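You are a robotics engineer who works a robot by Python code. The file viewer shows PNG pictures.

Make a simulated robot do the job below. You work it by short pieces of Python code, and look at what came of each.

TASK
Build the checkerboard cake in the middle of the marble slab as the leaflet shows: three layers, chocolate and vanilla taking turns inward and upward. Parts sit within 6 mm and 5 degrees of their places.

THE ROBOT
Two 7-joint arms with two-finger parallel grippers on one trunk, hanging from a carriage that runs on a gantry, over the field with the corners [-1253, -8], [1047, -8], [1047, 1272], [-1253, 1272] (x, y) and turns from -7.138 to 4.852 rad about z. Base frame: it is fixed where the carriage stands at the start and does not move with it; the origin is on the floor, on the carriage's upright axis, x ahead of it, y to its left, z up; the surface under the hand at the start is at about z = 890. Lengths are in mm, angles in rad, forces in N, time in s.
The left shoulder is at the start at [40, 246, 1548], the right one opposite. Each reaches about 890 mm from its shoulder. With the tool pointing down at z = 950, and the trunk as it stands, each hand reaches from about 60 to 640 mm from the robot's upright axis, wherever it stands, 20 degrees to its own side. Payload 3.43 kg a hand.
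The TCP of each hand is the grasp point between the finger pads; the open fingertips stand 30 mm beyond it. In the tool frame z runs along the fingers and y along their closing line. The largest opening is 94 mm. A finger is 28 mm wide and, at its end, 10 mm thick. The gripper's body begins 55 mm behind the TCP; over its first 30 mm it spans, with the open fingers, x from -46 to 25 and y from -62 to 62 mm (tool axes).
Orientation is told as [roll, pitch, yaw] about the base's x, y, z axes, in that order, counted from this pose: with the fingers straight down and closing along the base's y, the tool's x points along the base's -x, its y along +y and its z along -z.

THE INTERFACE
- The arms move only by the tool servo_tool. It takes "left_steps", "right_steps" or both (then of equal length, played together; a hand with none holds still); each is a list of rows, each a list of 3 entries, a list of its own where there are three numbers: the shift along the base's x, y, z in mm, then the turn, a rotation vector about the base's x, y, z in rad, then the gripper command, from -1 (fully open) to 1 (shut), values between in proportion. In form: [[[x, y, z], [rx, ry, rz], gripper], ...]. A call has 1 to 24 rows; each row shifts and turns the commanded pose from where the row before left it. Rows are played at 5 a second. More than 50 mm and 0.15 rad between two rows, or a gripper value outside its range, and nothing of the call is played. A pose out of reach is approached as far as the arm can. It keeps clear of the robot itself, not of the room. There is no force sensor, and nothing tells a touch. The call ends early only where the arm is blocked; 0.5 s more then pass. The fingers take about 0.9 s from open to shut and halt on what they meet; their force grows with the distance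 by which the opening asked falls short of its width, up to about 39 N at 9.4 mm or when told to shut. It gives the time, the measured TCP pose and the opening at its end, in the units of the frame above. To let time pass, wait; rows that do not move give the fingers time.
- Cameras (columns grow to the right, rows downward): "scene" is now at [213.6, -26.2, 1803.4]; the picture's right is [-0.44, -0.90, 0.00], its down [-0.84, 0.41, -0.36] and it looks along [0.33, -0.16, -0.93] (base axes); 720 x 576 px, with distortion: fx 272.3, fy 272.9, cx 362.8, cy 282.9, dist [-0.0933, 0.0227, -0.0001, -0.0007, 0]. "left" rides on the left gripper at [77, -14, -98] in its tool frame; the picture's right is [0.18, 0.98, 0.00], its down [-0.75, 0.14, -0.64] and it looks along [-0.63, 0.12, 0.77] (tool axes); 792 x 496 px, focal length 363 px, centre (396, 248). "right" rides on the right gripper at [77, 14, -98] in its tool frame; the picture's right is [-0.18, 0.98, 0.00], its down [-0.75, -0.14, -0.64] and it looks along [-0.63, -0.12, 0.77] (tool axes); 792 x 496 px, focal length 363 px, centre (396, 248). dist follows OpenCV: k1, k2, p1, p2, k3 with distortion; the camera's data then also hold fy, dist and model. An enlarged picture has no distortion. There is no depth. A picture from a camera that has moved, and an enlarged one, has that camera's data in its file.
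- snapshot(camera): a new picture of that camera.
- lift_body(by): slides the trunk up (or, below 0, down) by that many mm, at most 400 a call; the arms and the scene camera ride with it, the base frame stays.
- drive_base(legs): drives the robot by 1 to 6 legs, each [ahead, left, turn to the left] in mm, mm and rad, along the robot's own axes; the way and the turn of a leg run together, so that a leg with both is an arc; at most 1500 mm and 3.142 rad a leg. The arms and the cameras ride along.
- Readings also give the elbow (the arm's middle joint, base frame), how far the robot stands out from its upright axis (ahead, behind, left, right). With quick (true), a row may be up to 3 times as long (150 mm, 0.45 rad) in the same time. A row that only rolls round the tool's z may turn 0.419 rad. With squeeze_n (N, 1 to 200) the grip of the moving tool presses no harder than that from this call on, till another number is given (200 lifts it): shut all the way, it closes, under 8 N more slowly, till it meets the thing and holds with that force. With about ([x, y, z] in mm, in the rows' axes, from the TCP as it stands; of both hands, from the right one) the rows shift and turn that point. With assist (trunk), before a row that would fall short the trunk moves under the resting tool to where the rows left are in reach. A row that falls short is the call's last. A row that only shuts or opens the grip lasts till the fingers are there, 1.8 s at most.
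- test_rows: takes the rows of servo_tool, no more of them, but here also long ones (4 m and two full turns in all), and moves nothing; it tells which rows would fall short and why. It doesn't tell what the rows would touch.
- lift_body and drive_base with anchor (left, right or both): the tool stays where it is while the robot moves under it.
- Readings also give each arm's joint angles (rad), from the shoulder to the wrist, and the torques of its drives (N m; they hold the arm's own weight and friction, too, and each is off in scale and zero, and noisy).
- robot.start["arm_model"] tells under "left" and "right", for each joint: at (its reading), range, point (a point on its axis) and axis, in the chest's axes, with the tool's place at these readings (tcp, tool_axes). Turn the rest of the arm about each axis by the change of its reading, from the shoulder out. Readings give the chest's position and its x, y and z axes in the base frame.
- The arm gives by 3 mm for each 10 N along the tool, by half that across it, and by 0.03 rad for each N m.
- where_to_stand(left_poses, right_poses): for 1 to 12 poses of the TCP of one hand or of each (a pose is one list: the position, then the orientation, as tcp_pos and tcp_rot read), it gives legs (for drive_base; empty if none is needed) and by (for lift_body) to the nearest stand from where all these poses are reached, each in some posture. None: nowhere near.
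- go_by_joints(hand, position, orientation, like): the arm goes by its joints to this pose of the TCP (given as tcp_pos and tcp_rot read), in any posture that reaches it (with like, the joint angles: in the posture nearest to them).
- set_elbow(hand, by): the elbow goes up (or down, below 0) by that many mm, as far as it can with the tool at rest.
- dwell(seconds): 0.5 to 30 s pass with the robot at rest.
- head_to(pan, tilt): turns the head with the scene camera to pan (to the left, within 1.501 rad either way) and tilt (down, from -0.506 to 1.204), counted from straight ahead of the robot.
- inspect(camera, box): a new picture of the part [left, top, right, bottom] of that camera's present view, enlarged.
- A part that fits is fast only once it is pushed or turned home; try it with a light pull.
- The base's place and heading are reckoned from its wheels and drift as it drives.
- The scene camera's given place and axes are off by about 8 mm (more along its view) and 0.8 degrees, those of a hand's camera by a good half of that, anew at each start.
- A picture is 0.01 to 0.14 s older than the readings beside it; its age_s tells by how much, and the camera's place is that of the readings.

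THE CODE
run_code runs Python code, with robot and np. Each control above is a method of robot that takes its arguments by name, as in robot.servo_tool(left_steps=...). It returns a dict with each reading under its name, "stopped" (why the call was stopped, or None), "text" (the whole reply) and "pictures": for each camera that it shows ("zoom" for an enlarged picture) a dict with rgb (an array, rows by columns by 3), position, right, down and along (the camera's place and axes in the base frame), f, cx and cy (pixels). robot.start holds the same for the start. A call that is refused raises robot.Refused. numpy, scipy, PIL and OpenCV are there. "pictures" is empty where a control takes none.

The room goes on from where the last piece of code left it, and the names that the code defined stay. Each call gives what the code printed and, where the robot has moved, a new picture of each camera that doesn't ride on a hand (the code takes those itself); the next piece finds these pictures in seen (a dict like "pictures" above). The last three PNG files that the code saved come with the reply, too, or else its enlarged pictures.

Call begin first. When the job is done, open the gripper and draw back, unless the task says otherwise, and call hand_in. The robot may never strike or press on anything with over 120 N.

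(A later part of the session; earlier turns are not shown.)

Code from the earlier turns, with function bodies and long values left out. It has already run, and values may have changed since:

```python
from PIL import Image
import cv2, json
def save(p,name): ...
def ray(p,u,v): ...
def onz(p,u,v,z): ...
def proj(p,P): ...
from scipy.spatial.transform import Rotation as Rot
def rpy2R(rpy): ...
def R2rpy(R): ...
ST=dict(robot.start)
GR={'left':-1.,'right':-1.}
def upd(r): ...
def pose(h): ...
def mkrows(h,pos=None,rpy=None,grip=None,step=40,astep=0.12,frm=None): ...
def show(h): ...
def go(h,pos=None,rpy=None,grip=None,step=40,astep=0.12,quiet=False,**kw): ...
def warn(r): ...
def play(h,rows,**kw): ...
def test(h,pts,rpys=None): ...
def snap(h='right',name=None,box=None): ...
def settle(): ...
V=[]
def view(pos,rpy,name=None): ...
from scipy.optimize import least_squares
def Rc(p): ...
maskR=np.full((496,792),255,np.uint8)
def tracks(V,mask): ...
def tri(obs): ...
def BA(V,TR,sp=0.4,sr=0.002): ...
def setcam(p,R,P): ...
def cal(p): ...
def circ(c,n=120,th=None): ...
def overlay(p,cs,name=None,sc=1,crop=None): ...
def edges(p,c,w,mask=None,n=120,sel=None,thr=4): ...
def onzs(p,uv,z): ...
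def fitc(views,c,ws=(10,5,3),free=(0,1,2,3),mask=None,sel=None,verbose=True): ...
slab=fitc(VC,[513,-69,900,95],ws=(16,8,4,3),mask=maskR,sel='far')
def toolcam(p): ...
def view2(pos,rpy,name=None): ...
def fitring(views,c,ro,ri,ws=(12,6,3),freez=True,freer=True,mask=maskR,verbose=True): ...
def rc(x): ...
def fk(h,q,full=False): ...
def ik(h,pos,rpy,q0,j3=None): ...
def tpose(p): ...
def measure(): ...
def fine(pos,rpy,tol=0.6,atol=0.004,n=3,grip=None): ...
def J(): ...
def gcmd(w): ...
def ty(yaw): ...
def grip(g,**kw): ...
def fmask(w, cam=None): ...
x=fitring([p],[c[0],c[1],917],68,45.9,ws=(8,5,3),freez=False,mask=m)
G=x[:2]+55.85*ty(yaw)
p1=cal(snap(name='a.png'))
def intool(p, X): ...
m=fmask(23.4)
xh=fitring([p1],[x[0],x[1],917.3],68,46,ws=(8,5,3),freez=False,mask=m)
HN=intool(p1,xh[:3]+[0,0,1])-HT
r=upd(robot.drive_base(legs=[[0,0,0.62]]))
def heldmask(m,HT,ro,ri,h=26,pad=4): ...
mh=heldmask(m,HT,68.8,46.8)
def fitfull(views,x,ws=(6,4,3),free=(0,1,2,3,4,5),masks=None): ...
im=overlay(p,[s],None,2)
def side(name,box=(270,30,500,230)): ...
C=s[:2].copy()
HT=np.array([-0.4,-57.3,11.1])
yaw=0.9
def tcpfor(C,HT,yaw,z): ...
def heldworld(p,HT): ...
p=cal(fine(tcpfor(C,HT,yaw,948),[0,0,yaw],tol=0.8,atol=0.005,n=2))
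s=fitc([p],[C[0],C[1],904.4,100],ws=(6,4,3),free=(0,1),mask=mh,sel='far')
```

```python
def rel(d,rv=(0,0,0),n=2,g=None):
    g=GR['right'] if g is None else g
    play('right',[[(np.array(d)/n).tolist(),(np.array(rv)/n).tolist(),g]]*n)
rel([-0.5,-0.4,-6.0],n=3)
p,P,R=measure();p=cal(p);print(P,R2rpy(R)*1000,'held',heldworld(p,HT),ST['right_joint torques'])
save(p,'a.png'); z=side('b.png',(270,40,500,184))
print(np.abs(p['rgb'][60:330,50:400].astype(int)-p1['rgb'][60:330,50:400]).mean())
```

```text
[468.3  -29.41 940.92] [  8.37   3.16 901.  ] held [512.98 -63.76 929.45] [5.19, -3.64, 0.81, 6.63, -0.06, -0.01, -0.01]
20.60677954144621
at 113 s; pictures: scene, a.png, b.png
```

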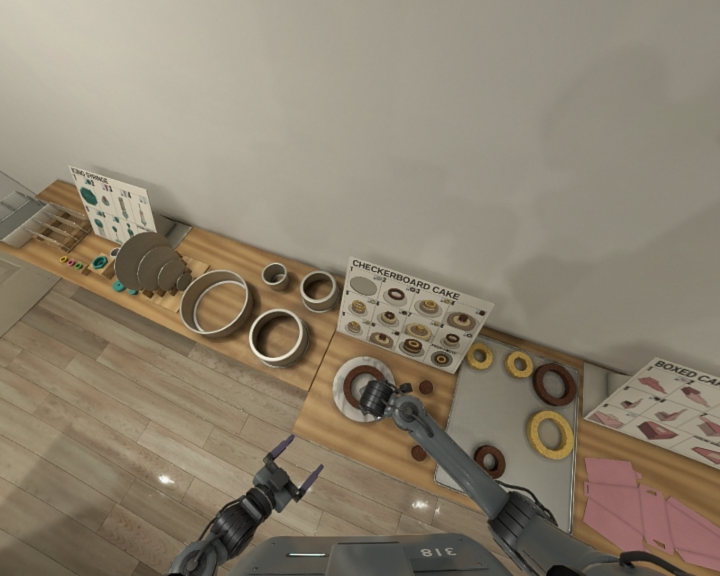

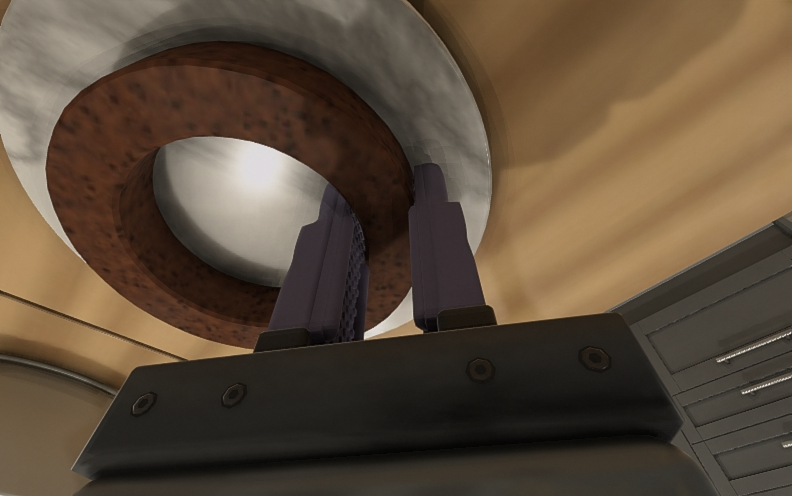

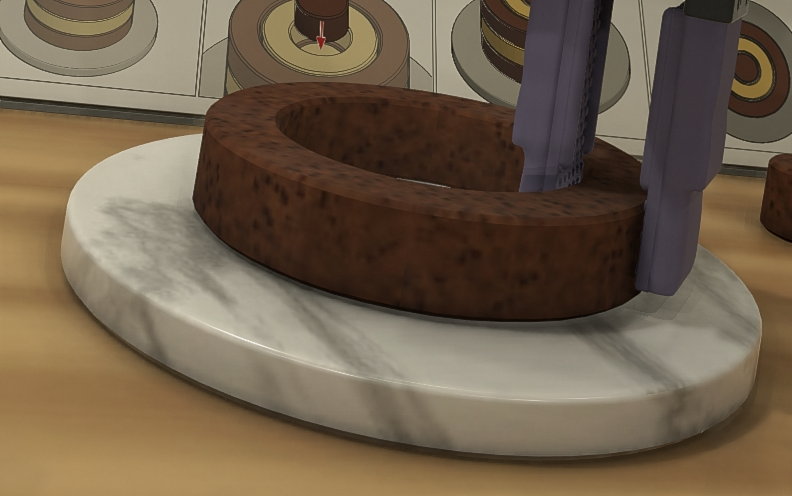

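```python
z0=z
grip(gcmd(42)); z=side('b.png',(270,40,500,184))
def flow(a,b,box):
    A=cv2.cvtColor(a['rgb'][::-1,::-1].copy(),cv2.COLOR_RGB2GRAY).astype(np.float32)[box[1]:box[3],box[0]:box[2]];B=cv2.cvtColor(b['rgb'][::-1,::-1].copy(),cv2.COLOR_RGB2GRAY).astype(np.float32)[box[1]:box[3],box[0]:box[2]]
    W=np.eye(2,3,dtype=np.float32)
    try: cv2.findTransformECC(A,B,W,cv2.MOTION_TRANSLATION)
    except Exception as e: return None
    return W[:,2]
print('moved px',flow(z0,z,(220,170,480,280)))
rel([0,0,50],n=4)
L1=[]
for pos,yw in(([500,-50,1020],0.9),([540,-30,1040],0.5)):
    go('right',pos,[0,0,yw],grip=-1); p,P,R=measure(); L1.append(cal(p))
s=fitc(L1,[C[0],C[1],904.4,100],ws=(6,4,3),free=(0,1,2),mask=maskR,sel='far')
x1=fitfull(L1,[C[0],C[1],930,68,46,24],masks=[maskR]*2)
overlay(L1[1],[s]+rc(x1),'a.png',2);
```

```text
width 42.1
moved px [0.9  3.01]
right [499.7, -51.9, 1018.7] [-0.003, 0.001, 0.894] w 93.6 elbow [182.1, 114.4, 1206.7] t 116.5
right [542.7, -28.6, 1039.2] [-0.005, 0.002, 0.504] w 93.6 elbow [205.1, 99.8, 1209.9] t 118.2
fit [513.57 -64.91 904.3  100.  ] n 135 med 0.22
full [510.1  -65.43 935.34  65.35  44.1   22.37] [129, 58, 11, 120, 106, 0, 0, 110] med 0.16
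at 119 s; pictures: scene, b.png, a.png
```

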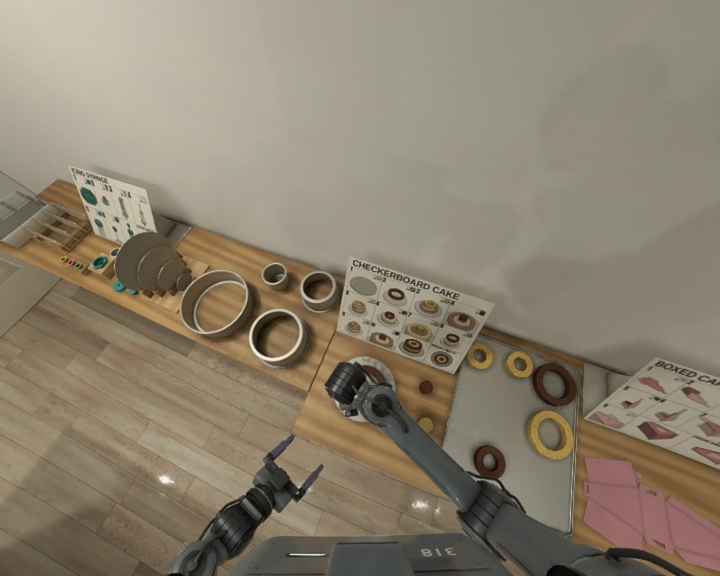

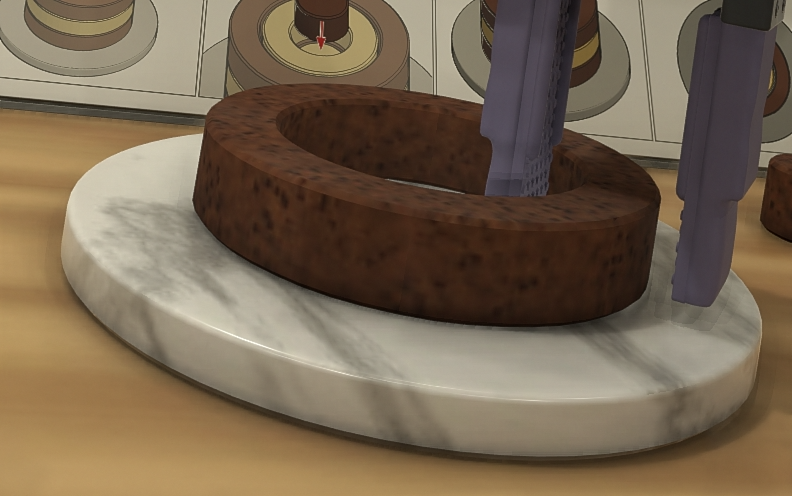

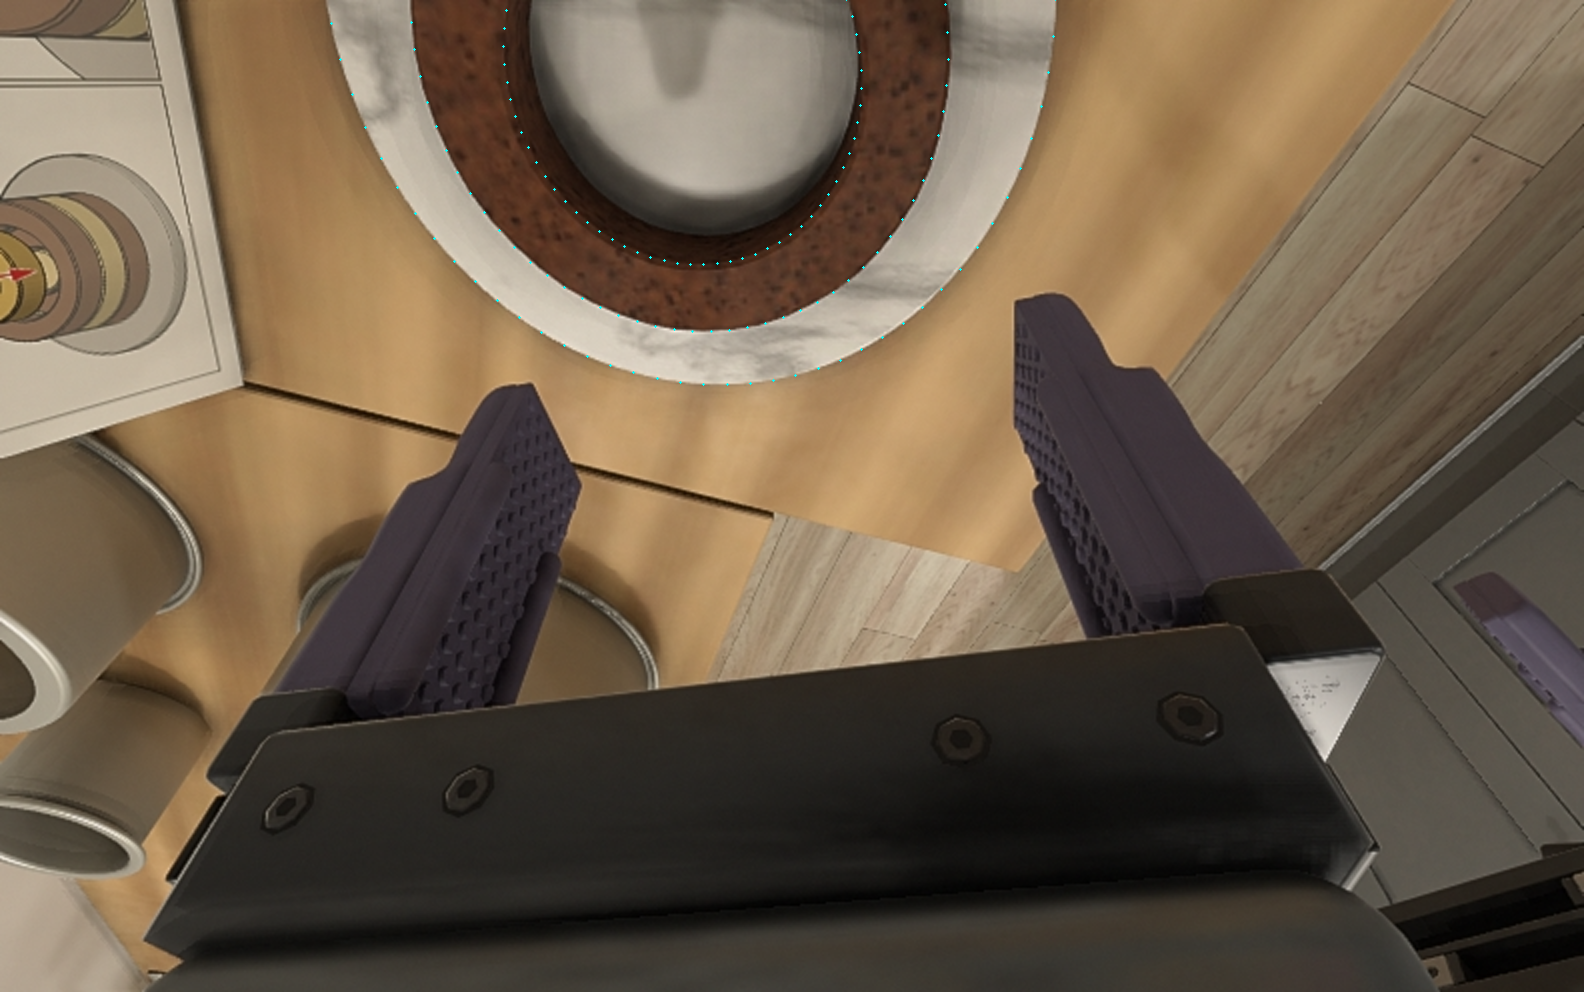

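```python
for pos,yw in(([440,-30,1030],0.4),([500,-130,1030],1.3),([450,-90,1030],0.6)):
    go('right',pos,[0,0,yw]); p,P,R=measure(); L1.append(cal(p))
s=fitc(L1,[C[0],C[1],904.4,100],ws=(4,3),free=(0,1,2),mask=maskR,sel='far')
x1=fitfull(L1,[C[0],C[1],929.3,67.5,45.5,23.5],masks=[maskR]*5)
for p in L1:
    a=fitc([p],s,ws=(3,),free=(0,1),mask=maskR,sel='far',verbose=False); b=fitfull([p],x1,ws=(3,),free=(0,1),masks=[maskR]); print(a[:2],b[:2]-a[:2])
overlay(L1[-1],[s]+rc(x1),'a.png',1);
```

```text
right [440.1, -28.8, 1027.7] [0.001, -0.005, 0.398] w 93.6 elbow [124.1, 148.6, 1217.7] t 119.8
right [498.6, -130.5, 1032.2] [0.002, -0.002, 1.298] w 93.6 elbow [228.5, 94.2, 1212.8] t 122.4
right [451.0, -90.4, 1028.7] [-0.003, -0.002, 0.597] w 93.6 elbow [164.3, 128.6, 1209.3] t 124.5
fit [514.22 -64.23 904.34 100.  ] n 311 med 0.52
full [510.78 -65.45 931.07  66.91  45.18  22.92] [121, 20, 2, 110, 106, 0, 0, 111, 80, 69, 64, 62, 91, 48, 47, 93, 104, 69, 62, 101] med 0.35
full [512.02 -64.68 931.07  66.91  45.18  22.92] [116, 14, 0, 108] med 0.09
[515.05 -63.7 ] [-3.03 -0.98]
full [510.6  -65.58 931.07  66.91  45.18  22.92] [106, 0, 0, 111] med 0.09
[513.41 -65.01] [-2.81 -0.57]
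full [510.11 -64.25 931.07  66.91  45.18  22.92] [77, 68, 64, 62] med 0.14
[513.39 -63.65] [-3.27 -0.6 ]
full [512.5  -64.42 931.07  66.91  45.18  22.92] [87, 43, 43, 91] med 0.16
[515.51 -62.68] [-3.01 -1.74]
full [510.76 -65.62 931.07  66.91  45.18  22.92] [104, 68, 62, 101] med 0.13
[514.26 -64.65] [-3.5  -0.97]
at 125 s; pictures: scene, a.png
```

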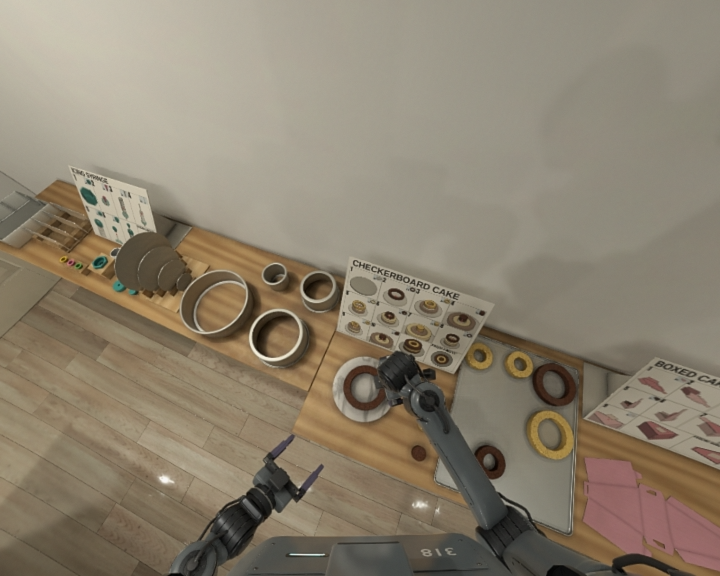

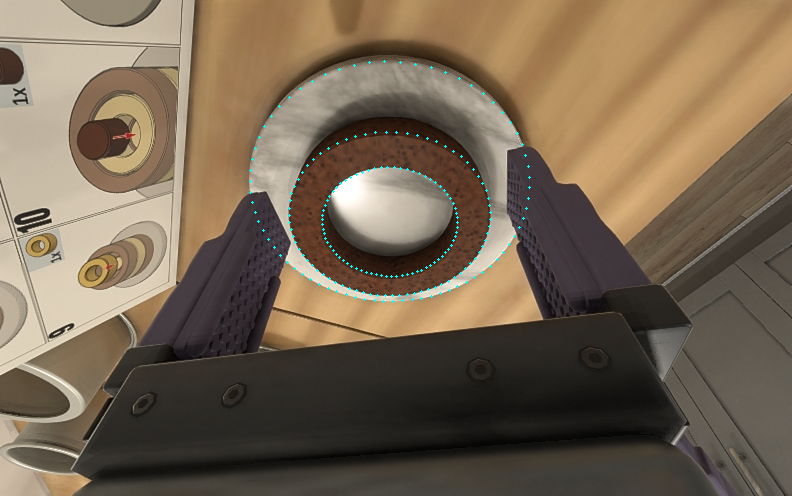

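```python
BIG=(67.5,45.4);MID=(42.8,22.7);COR=(20.25,0);HS=23.4
def fitpart(p,c,ztop,size,mask,ws=(6,4,3),parts=((3,0,'far'),(4,0,'near'),(3,1,'near'),(4,1,'far')),free=(0,1),verbose=True):
    x=np.array([c[0],c[1],ztop,size[0],size[1],HS],float);free=list(free)
    for w in ws:
        E=[(edges(p,[x[0],x[1],x[2]-b*x[5],x[k]],w,mask,sel=sel,n=180),k,b) for k,b,sel in parts if x[k]>0]
        def res(y):
            c=x.copy();c[free]=y
            return np.concatenate([np.linalg.norm(onzs(p,e,c[2]-b*c[5])[:,:2]-c[:2],axis=1)-c[k] for e,k,b in E if len(e)])
        s=least_squares(res,x[free],loss='cauchy',f_scale=0.3);x[free]=s.x
    if verbose: print('part',x[:5],[len(e[0]) for e in E],'med',np.median(abs(res(s.x))).round(2))
    return x
def fitslab(p,mask,c=None,ws=(8,4,3)):
    c=C if c is None else c
    return fitc([p],[c[0],c[1],904.35,100],ws=ws,free=(0,1),mask=mask,sel='far')[:2]
yaw=0.9; HT=np.array([0.25,-56.7,10.35]); c=np.array([511.5,-64.8])
go('right',tcpfor(c,HT,yaw,985),[0,0,yaw],grip=gcmd(42),step=25)
go('right',tcpfor(c,HT,yaw,968),[0,0,yaw],step=15)
p,P,R=measure();p=cal(p);m=fmask(42)
b=fitpart(p,c,929.3,BIG,m);mm=m.copy();cv2.fillConvexPoly(mm,cv2.convexHull(proj(p,np.vstack([circ([b[0],b[1],z,71]) for z in(905,930)])).astype(np.int32)),0)
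a=fitslab(p,mm);print('ring - slab',b[:2]-a, 'P',P)
go('right',tcpfor(b,HT,yaw,940.3),[0,0,yaw],step=8);settle();show('right')
grip(1.0)
p,P,R=measure();p=cal(p);m=fmask(23.4)
b=fitpart(p,b,929.3,BIG,m,free=(0,1,2));HT=intool(p,b[:3]);print('HT',HT,'P',P)
mh=heldmask(m,HT,67.5,45.4);a=fitslab(p,mh);print('ring - slab',b[:2]-a)
```

```text
right [466.1, -26.9, 986.2] [0.0, 0.0, 0.907] w 75.4 elbow [141.1, 122.8, 1211.8] t 126.5
right [467.4, -30.6, 967.9] [0.001, 0.002, 0.899] w 60.7 elbow [142.6, 112.1, 1211.1] t 127.5
part [510.74 -64.23 929.3   67.5   45.4 ] [96, 65, 52, 64] med 0.15
fit [512.52 -63.66 904.35 100.  ] n 45 med 0.01
ring - slab [-1.78 -0.57] P [466.43 -29.86 967.73]
right [466.8, -29.8, 941.1] [0.003, 0.001, 0.899] w 41.6 elbow [141.8, 107.5, 1211.0] t 129.5
right [466.6, -29.7, 941.3] [0.003, 0.001, 0.899] w 41.6 elbow [141.8, 107.5, 1211.0] t 130.0
width 23.3
part [510.71 -64.47 929.52  67.5   45.4 ] [67, 38, 43, 57] med 0.16
HT [  0.1  -56.54  10.55] P [467.07 -29.62 939.87]
fit [514.09 -63.5  904.35 100.  ] n 18 med 0.06
ring - slab [-3.38 -0.97]
at 133 s; pictures: scene
```

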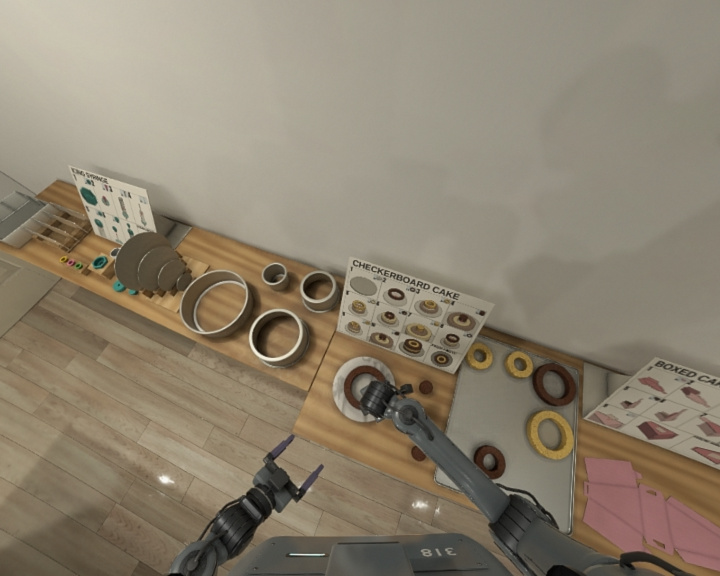

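```python
def fitslab2(p,mask,c,ws=(14,8,4),free=(0,1,2),near=True):
    x=np.array([c[0],c[1],c[2] if len(c)>2 else 904.35,100,0,13.5],float);free=list(free)
    for w in ws:
        E=[(edges(p,[x[0],x[1],x[2]-b*x[5],100],w,mask,sel=sel,n=360),b) for b,sel in(((0,'far'),(1,'near')) if near else ((0,'far'),))]
        def res(y):
            c=x.copy();c[free]=y;out=[]
            for e,b in E:
                if len(e):
                    X=onzs(p,e,c[2]-b*c[5]);d=X[:,:2]-c[:2];r=np.linalg.norm(d,axis=1,keepdims=True)
                    X2=X.copy();X2[:,:2]=c[:2]+d/r*100;T=X2.copy();T[:,0]-=d[:,1]/100*0.1;T[:,1]+=d[:,0]/100*0.1
                    a=proj(p,X2);t=proj(p,T)-a;t/=np.linalg.norm(t,axis=1,keepdims=True)
                    out.append((e-a)[:,0]*t[:,1]-(e-a)[:,1]*t[:,0])
            return np.concatenate(out)
        s=least_squares(res,x[free],loss='cauchy',f_scale=0.7);x[free]=s.x
    print('slab',x[[0,1,2,5]],[len(e[0]) for e in E],'med px',np.median(abs(res(s.x))).round(2));return x
zl=snap('left',box=(270,40,500,184))
sl=fitslab2(zl,None,[514,-64,904.35],ws=(40,25,12,6,4),free=(0,1,2))
sl=fitslab2(zl,None,sl[:3],ws=(5,4),free=(0,1,2,5))
bl=fitpart(zl,sl[:2],sl[2]+24.95,BIG,None,ws=(12,6,4),parts=((3,0,'far'),(3,1,'near')))
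print(bl[:2]-sl[:2])
im=overlay(zl,[sl[:4],[sl[0],sl[1],sl[2]-sl[5],100],bl[:4],[bl[0],bl[1],bl[2]-HS,67.5]],None,2);Image.fromarray(im[::-1,::-1]).save('a.png')
im=overlay(p,[[a[0],a[1],904.35,100]]+rc(b),None,2)
for u,v in edges(p,[a[0],a[1],904.35,100],3,mh,sel='far'): cv2.circle(im,(int(u*2),int(v*2)),3,(255,0,0),-1)
Image.fromarray(im).save('b.png')
```

```text
slab [512.76 -61.35 901.47  13.5 ] [114, 149] med px 0.5
slab [513.17 -60.38 901.36  12.81] [117, 149] med px 0.45
part [509.24 -60.04 926.31  67.5   45.4 ] [29, 76] med 0.45
[-3.93  0.34]
at 133 s; pictures: a.png, b.png
```

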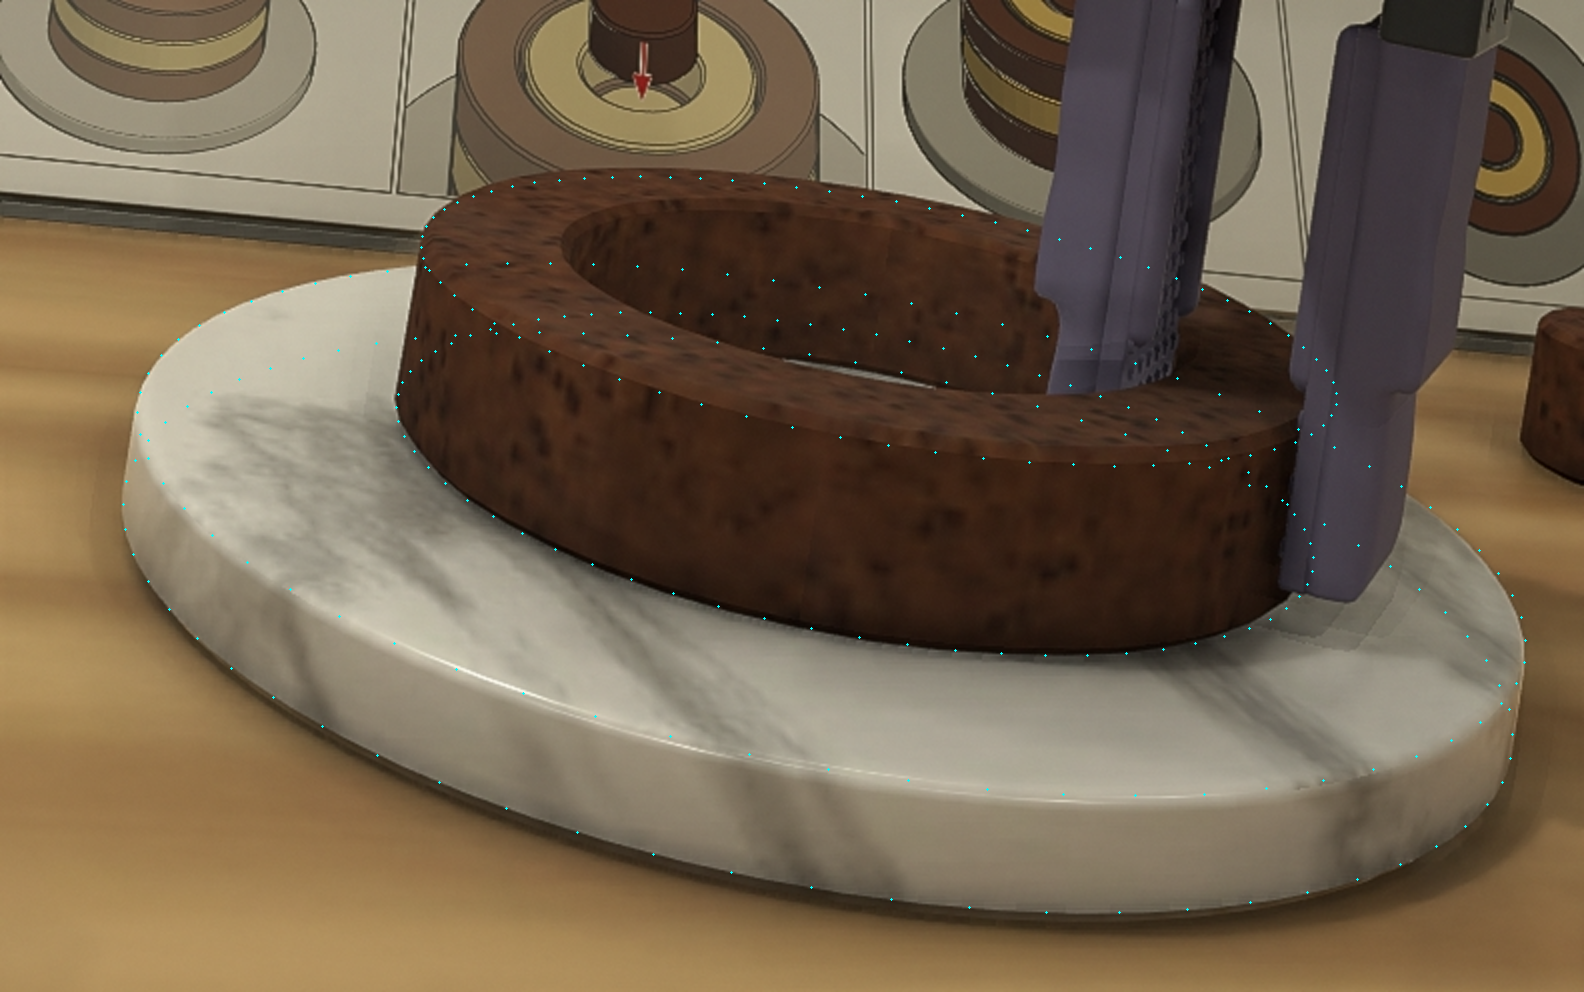

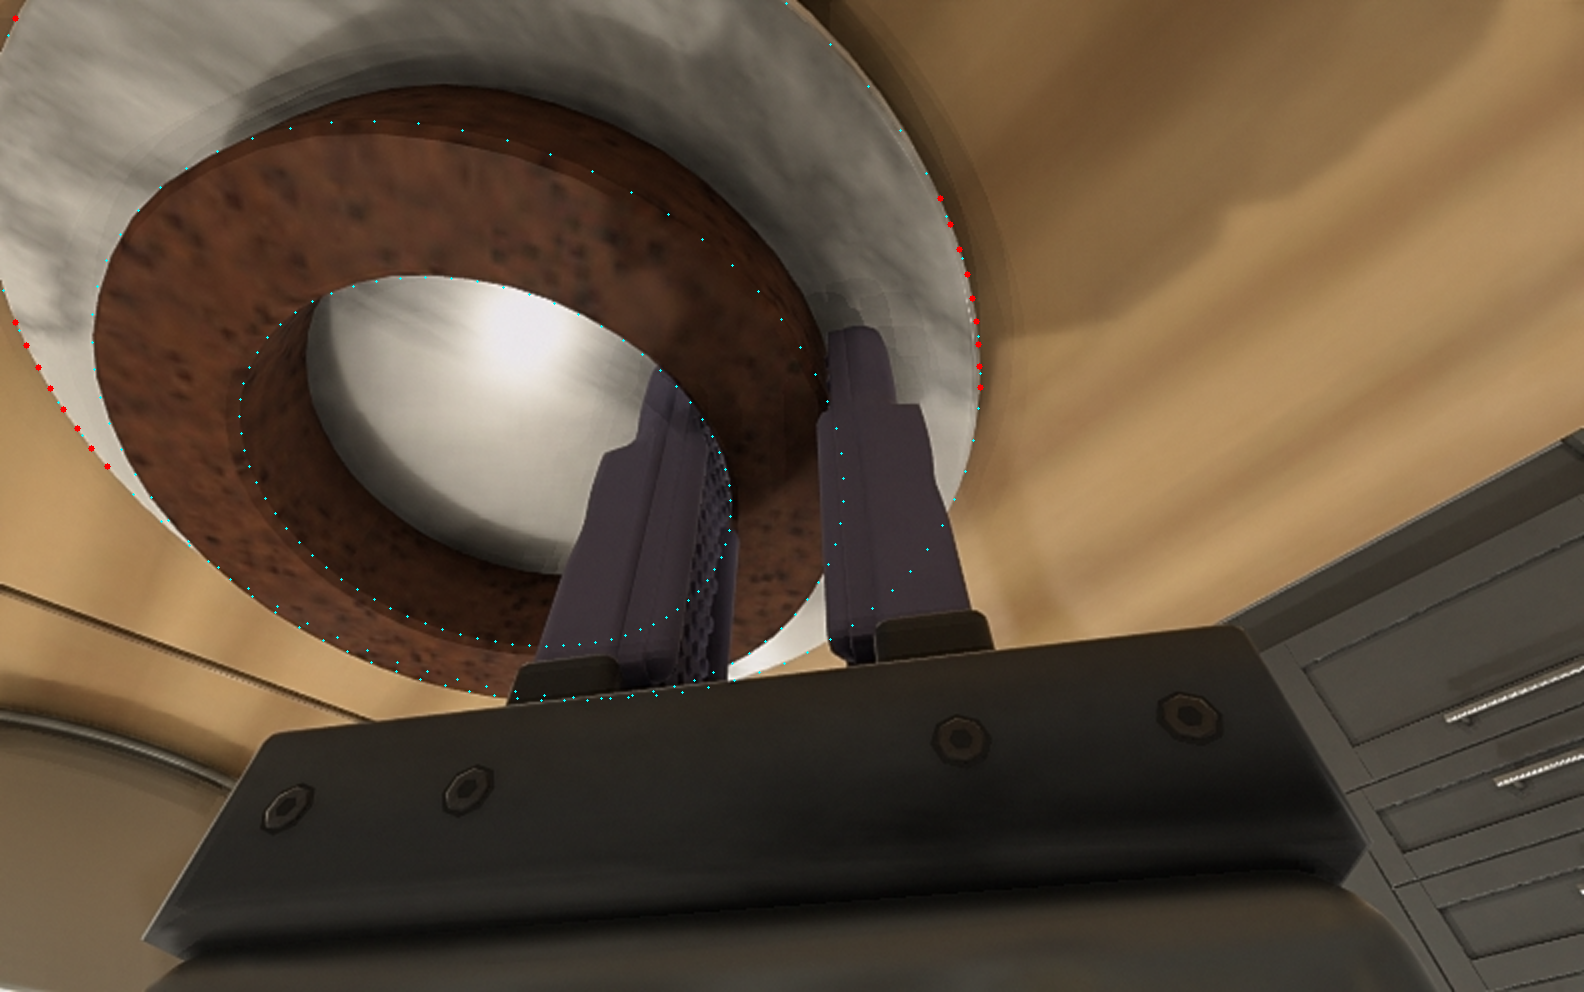

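```python
def relfit(p,mh,HT):
    a=fitc([p],[C[0],C[1],904.35,100],ws=(8,4,3),free=(0,1),mask=mh,sel=None,verbose=False)[:2]; h=heldworld(p,HT); print('slab',a,'held',h,'off',h[:2]-a); return h[:2]-a
relfit(p,mh,HT)
g=GR['right']
play('right',[[[0,0,3],[0,0,0],g],[[3.0,0.6,0],[0,0,0],g]])
p,P,R=measure();p=cal(p);print(P,R2rpy(R)*1000);off=relfit(p,mh,HT)
z=snap('left',box=(270,40,500,184));print('flow',flow(zl,z,(220,170,480,280)))
```

```text
slab [513.53 -64.04] held [510.71 -64.47 929.52] off [-2.81 -0.43]
[469.48 -28.72 942.27] [ -2.83   6.44 891.25]
slab [513.6  -63.88] held [512.96 -63.91 931.54] off [-0.65 -0.04]
flow [-4.99 -2.73]
at 135 s; pictures: scene, 231_zoom.png
```

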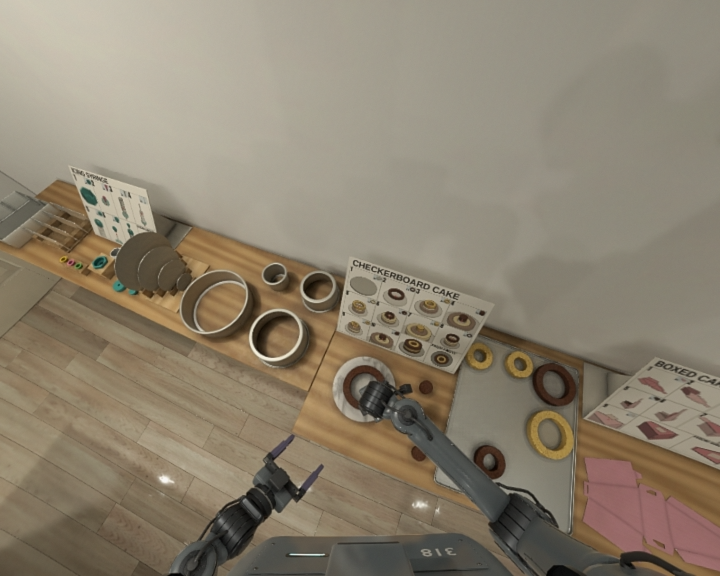

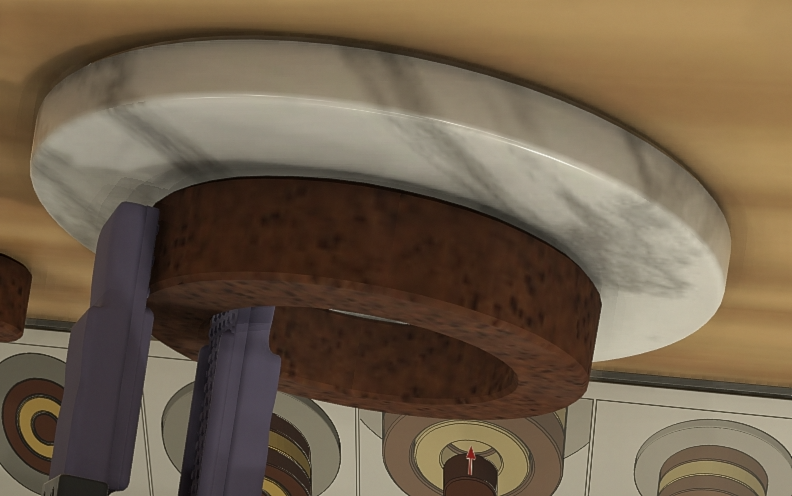

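```python
print('slab flow',flow(zl,z,(70,290,330,440)))
play('right',[[[1.3,0,0],[0,0,0],g],[[0,0,-2.2],[0,0,0],g]])
p,P,R=measure();p=cal(p);print(P,R2rpy(R)*1000);off=relfit(p,mh,HT)
z=snap('left',box=(270,40,500,184));print('flow',flow(zl,z,(220,170,480,280)),'slab flow',flow(zl,z,(70,290,330,440)))
grip(gcmd(42))
rel([0,0,45],n=4)
go('right',[470,-90,1020],[0,0,0.7],grip=-1,squeeze_n=200)
p,P,R=measure();p=cal(p)
b=fitpart(p,C,929.3,BIG,maskR);a=fitc([p],[C[0],C[1],904.35,100],ws=(6,4,3),free=(0,1),mask=maskR,sel='far')[:2];print('off',b[:2]-a)
zl=snap('left',box=(270,40,500,184))
sl=fitslab2(zl,None,sl[:3],ws=(12,6,4),free=(0,1,2,5))
bl=fitpart(zl,sl[:2],sl[2]+24.95,BIG,None,ws=(12,6,4),parts=((3,0,'far'),(3,1,'near')),free=(0,1,2,5));print(bl,bl[:2]-sl[:2])
im=overlay(zl,[sl[:4],bl[:4],[bl[0],bl[1],bl[2]-bl[5],67.5]],None,2);Image.fromarray(im[::-1,::-1]).save('a.png')
```

```text
slab flow [-0.09 -0.02]
[470.79 -27.82 940.87] [ -2.09   6.31 891.71]
slab [513.4  -64.11] held [514.9  -62.51 930.6 ] off [1.5 1.6]
flow [-15.86  -1.38] slab flow [0.4  0.57]
width 42.1
right [470.3, -89.8, 1016.4] [-0.002, 0.001, 0.705] w 94.0 elbow [176.9, 120.3, 1209.9] t 139.4
part [515.6  -62.48 929.3   67.5   45.4 ] [91, 67, 60, 104] med 0.42
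fit [515.32 -63.6  904.35 100.  ] n 53 med 0.51
off [0.27 1.12]
slab [513.26 -60.26 901.13  12.51] [118, 149] med px 0.49
part [511.35 -66.69 925.9   67.5   45.4 ] [100, 79] med 0.27
[511.35 -66.69 925.9   67.5   45.4   26.45] [-1.91 -6.42]
at 140 s; pictures: scene, a.png
```

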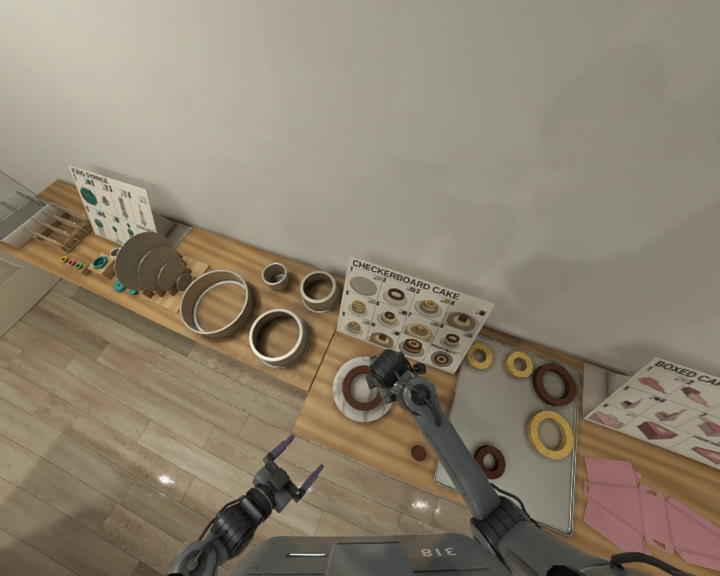

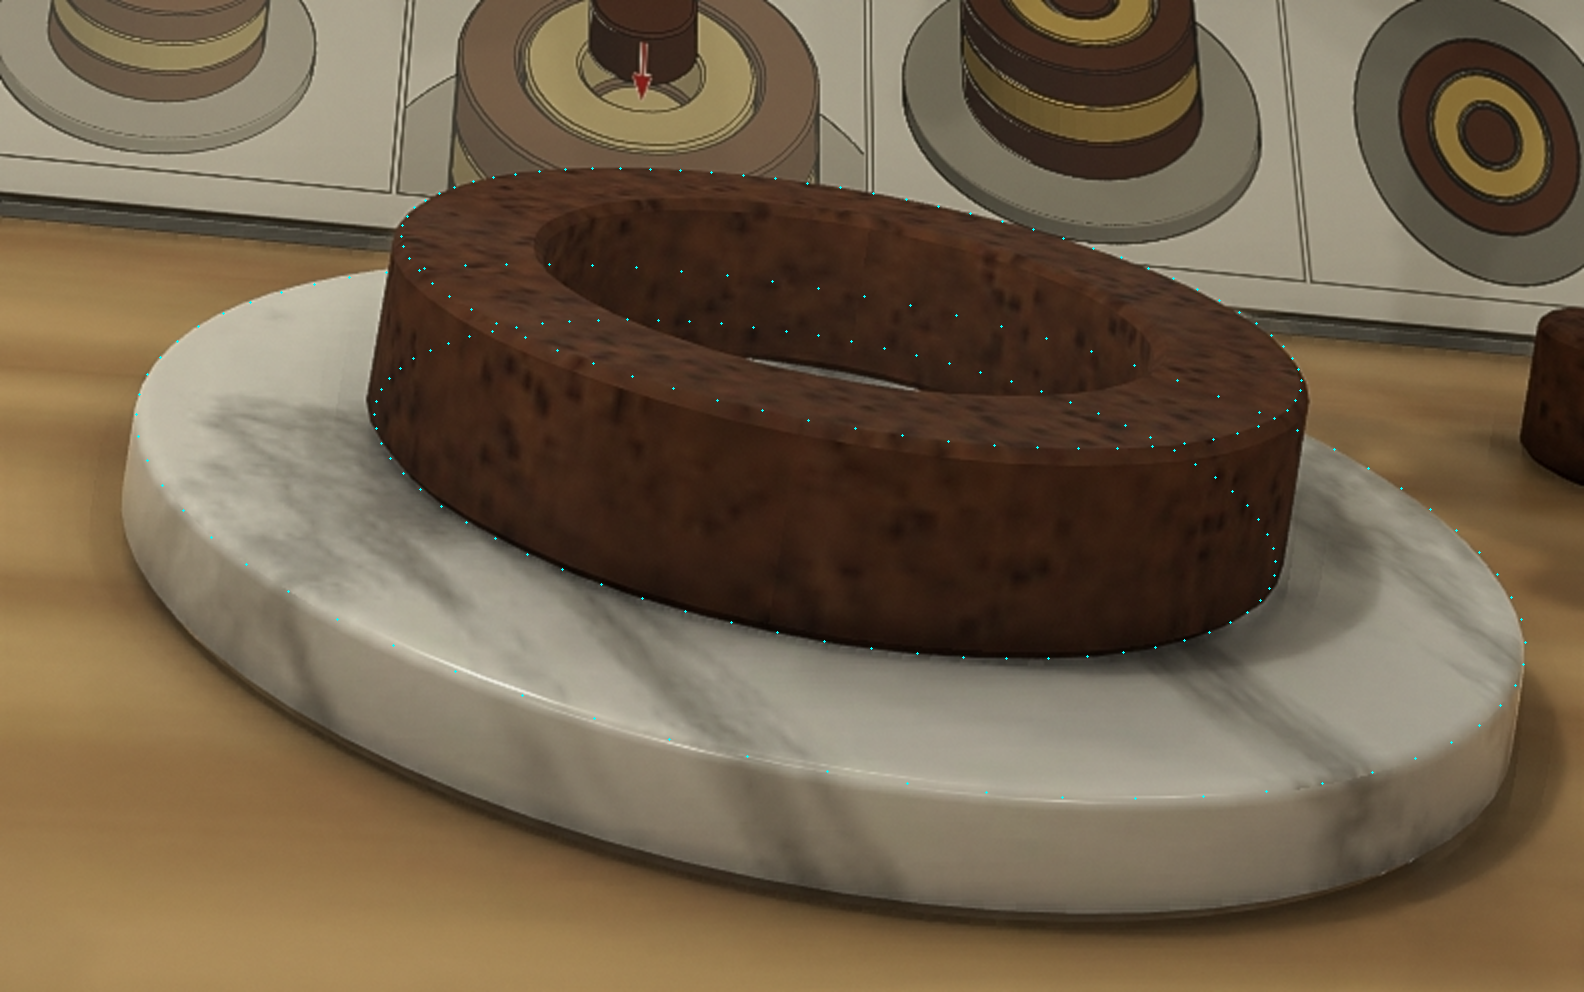

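```python
ZT=919.3
go('right',[300,-80,1010],[0,0,0.3]);go('right',[150,-150,1005],[0,0,-0.3]);J()
go('right',[55,-305,1000],[0,0,-0.5]);J()
p,P,R=measure();p=cal(p);pa=p
b=fitpart(p,[52,-310],ZT,MID,maskR,ws=(14,8,4,3));b=fitpart(p,b,ZT,MID,maskR,ws=(3,),free=(0,1,3,4))
go('right',[b[0],b[1],962],[0,0,-0.5],step=15);J()
p,P,R=measure();p=cal(p)
b2=fitpart(p,b,ZT,MID,maskR,ws=(6,4,3),free=(0,1,3,4));print(intool(p,b2[:3]))
overlay(pa,rc(b),'a.png');overlay(p,rc(b2),'b.png',2);
```

```text
right [299.8, -81.0, 1011.7] [0.001, -0.006, 0.294] w 94.0 elbow [120.4, 230.6, 1238.6] t 141.4
right [149.9, -147.9, 1006.7] [0.004, -0.003, -0.293] w 94.0 elbow [208.8, 203.0, 1226.7] t 142.9
j [-0.356, -0.229, 0.536, 1.995, -0.143, -1.576, -1.333] base [397.7, 229.3, -1.195] chest z 1548.5
right [55.3, -308.0, 999.2] [0.002, 0.01, -0.504] w 94.0 elbow [165.6, 37.9, 1213.3] t 144.4
j [0.077, 0.072, 0.693, 1.484, -0.084, -1.592, -1.302] base [397.7, 229.3, -1.195] chest z 1548.5
part [  51.91 -309.2   919.3    42.8    22.7 ] [119, 73, 53, 87] med 0.3
part [  51.7  -309.32  919.3    43.15   22.46] [119, 73, 53, 87] med 0.11
right [51.9, -309.2, 961.0] [0.001, -0.003, -0.5] w 94.0 elbow [165.2, 32.5, 1216.4] t 146.0
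j [0.098, 0.073, 0.698, 1.36, 0.016, -1.482, -1.408] base [397.7, 229.3, -1.195] chest z 1547.6
part [  51.   -310.58  919.3    43.35   22.55] [117, 74, 55, 74] med 0.1
[ 0.99 -2.17 43.29]
at 146 s; pictures: scene, a.png, b.png
```

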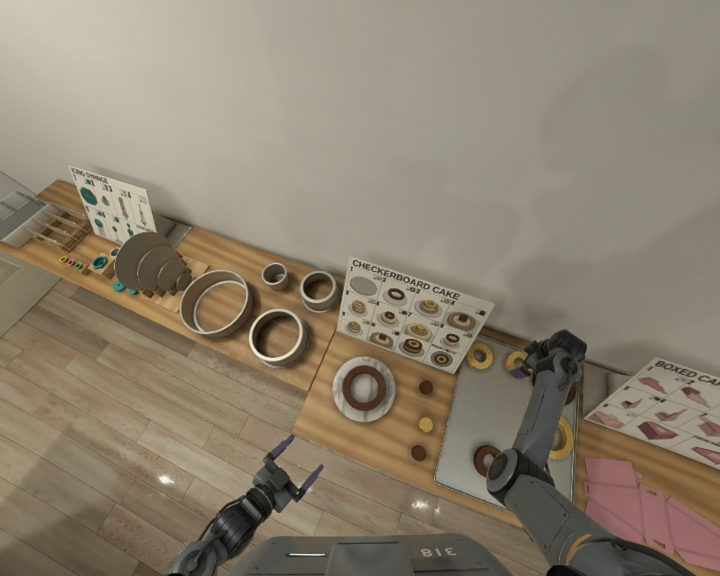

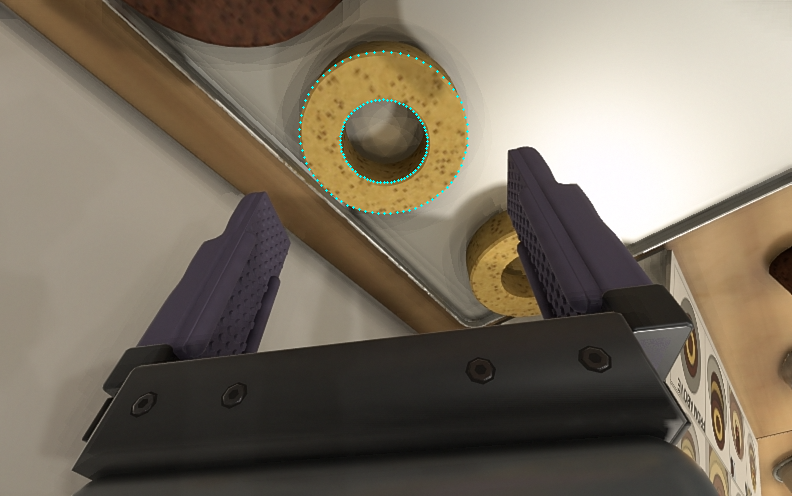

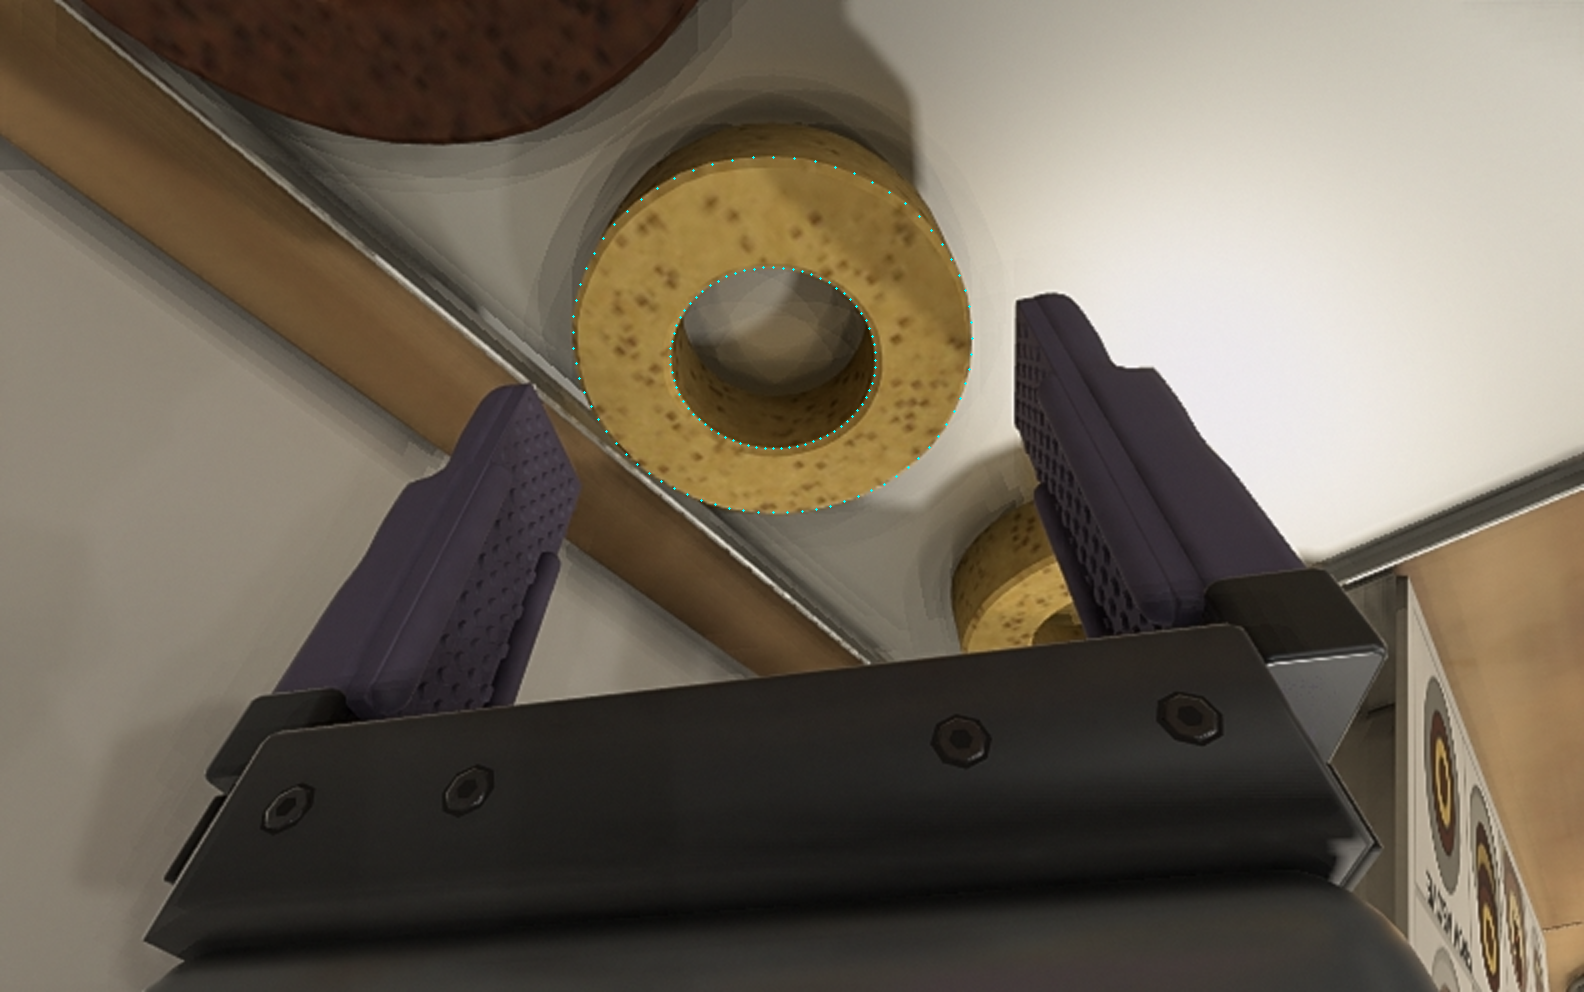

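```python
MID=(43.1,22.4)
def servo_to(c,ztop,size,target,yaw,mask,tol=(1.0,0.8,0.8),n=3,step=8):
    # move so that the part's top centre comes to 'target' in the tool frame
    for i in range(n+1):
        p,P,R=measure();p=cal(p)
        b=fitpart(p,c,ztop,size,mask,ws=(8,4,3),verbose=False);b=fitpart(p,b,ztop,size,mask,ws=(3,),free=(0,1,2),verbose=False)
        t=intool(p,b[:3]);e=t-np.array(target);a=Rot.from_matrix(rpy2R([0,0,yaw])@R.T).as_rotvec()
        print('part',b[:3],'in tool',t,'mrad',a*1000)
        if i==n or ((abs(e)<tol).all() and np.linalg.norm(a[:2])<0.012): break
        d=R@t-rpy2R([0,0,yaw])@np.array(target)
        rel(d,a,n=int(np.ceil(np.linalg.norm(d)/step)))
    return p,b
yaw=-0.5
p,b=servo_to(b2,ZT,MID,(0.2,-0.9,36),yaw,maskR,tol=(1.5,1,2))
p,b=servo_to(b,ZT,MID,(0.2,-0.9,22.5),yaw,maskR,tol=(1.5,1.2,0.8),n=2,step=5)
save(p,'a.png')
```

```text
part [  50.72 -310.19  920.05] in tool [ 1.35 -2.03 42.54] mrad [ 1.12  5.67 -3.33]
part [  50.68 -308.89  919.14] in tool [-0.79 -1.09 36.48] mrad [ 2.99 -3.75  4.05]
part [  50.57 -308.89  919.16] in tool [-0.69 -1.19 36.36] mrad [ 2.76 -3.62  3.94]
part [  50.74 -308.86  918.59] in tool [ 0.27  0.7  23.05] mrad [ 3.38 -1.82 -5.01]
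part [  51.55 -309.2   919.57] in tool [ 0.59 -1.58 22.93] mrad [-6.49  3.85  1.34]
at 151 s; pictures: scene, a.png
```

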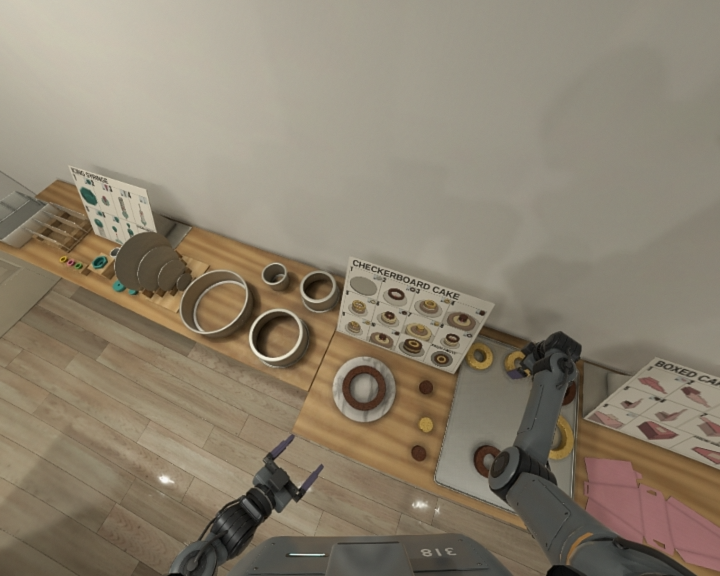

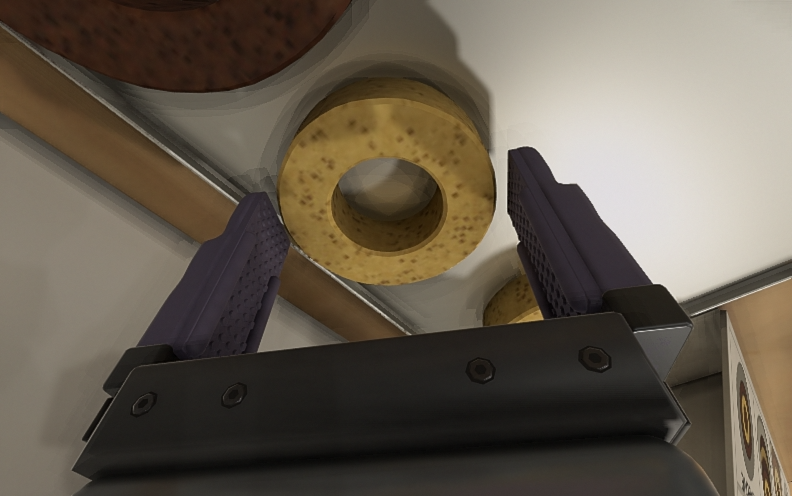

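```python
grip(1.0,squeeze_n=14)
p1,P,R=measure();p1=cal(p1);m=fmask(ST['right_gripper_width'])
b=fitpart(p1,b,ZT,MID,m,ws=(6,3),free=(0,1,2));HT=intool(p1,b[:3]);print('HT',HT)
rel([0,0,15],n=3)
p2,P,R=measure();p2=cal(p2);show('right')
def heldfit(p,HT,size,mask,verbose=True):
    # fit the held part in the tool frame (z flipped so that it is upright)
    q=toolcam(p);F=np.diag([1,-1,-1.]);q=setcam(q,F@Rc(q),F@q['position']);q.pop('lab',None)
    c=F@HT;x=fitpart(q,c,c[2],size,mask,ws=(6,4,3),free=(0,1,2),verbose=verbose);return F@x[:3]
print(heldfit(p2,HT,MID,m))
save(p1,'a.png');save(p2,'b.png')
```

```text
width 85.6
part [  52.07 -309.15  918.86   43.1    22.4 ] [68, 74, 55, 66] med 0.12
HT [ 0.59 -1.07 23.97]
right [52.5, -309.4, 957.6] [0.008, 0.0, -0.501] w 85.6 elbow [164.6, 29.2, 1216.1] t 154.7
part [  0.61   1.08 -23.84  43.1   22.4 ] [75, 74, 57, 88] med 0.14
[ 0.61 -1.08 23.84]
at 155 s; pictures: scene, a.png, b.png
```

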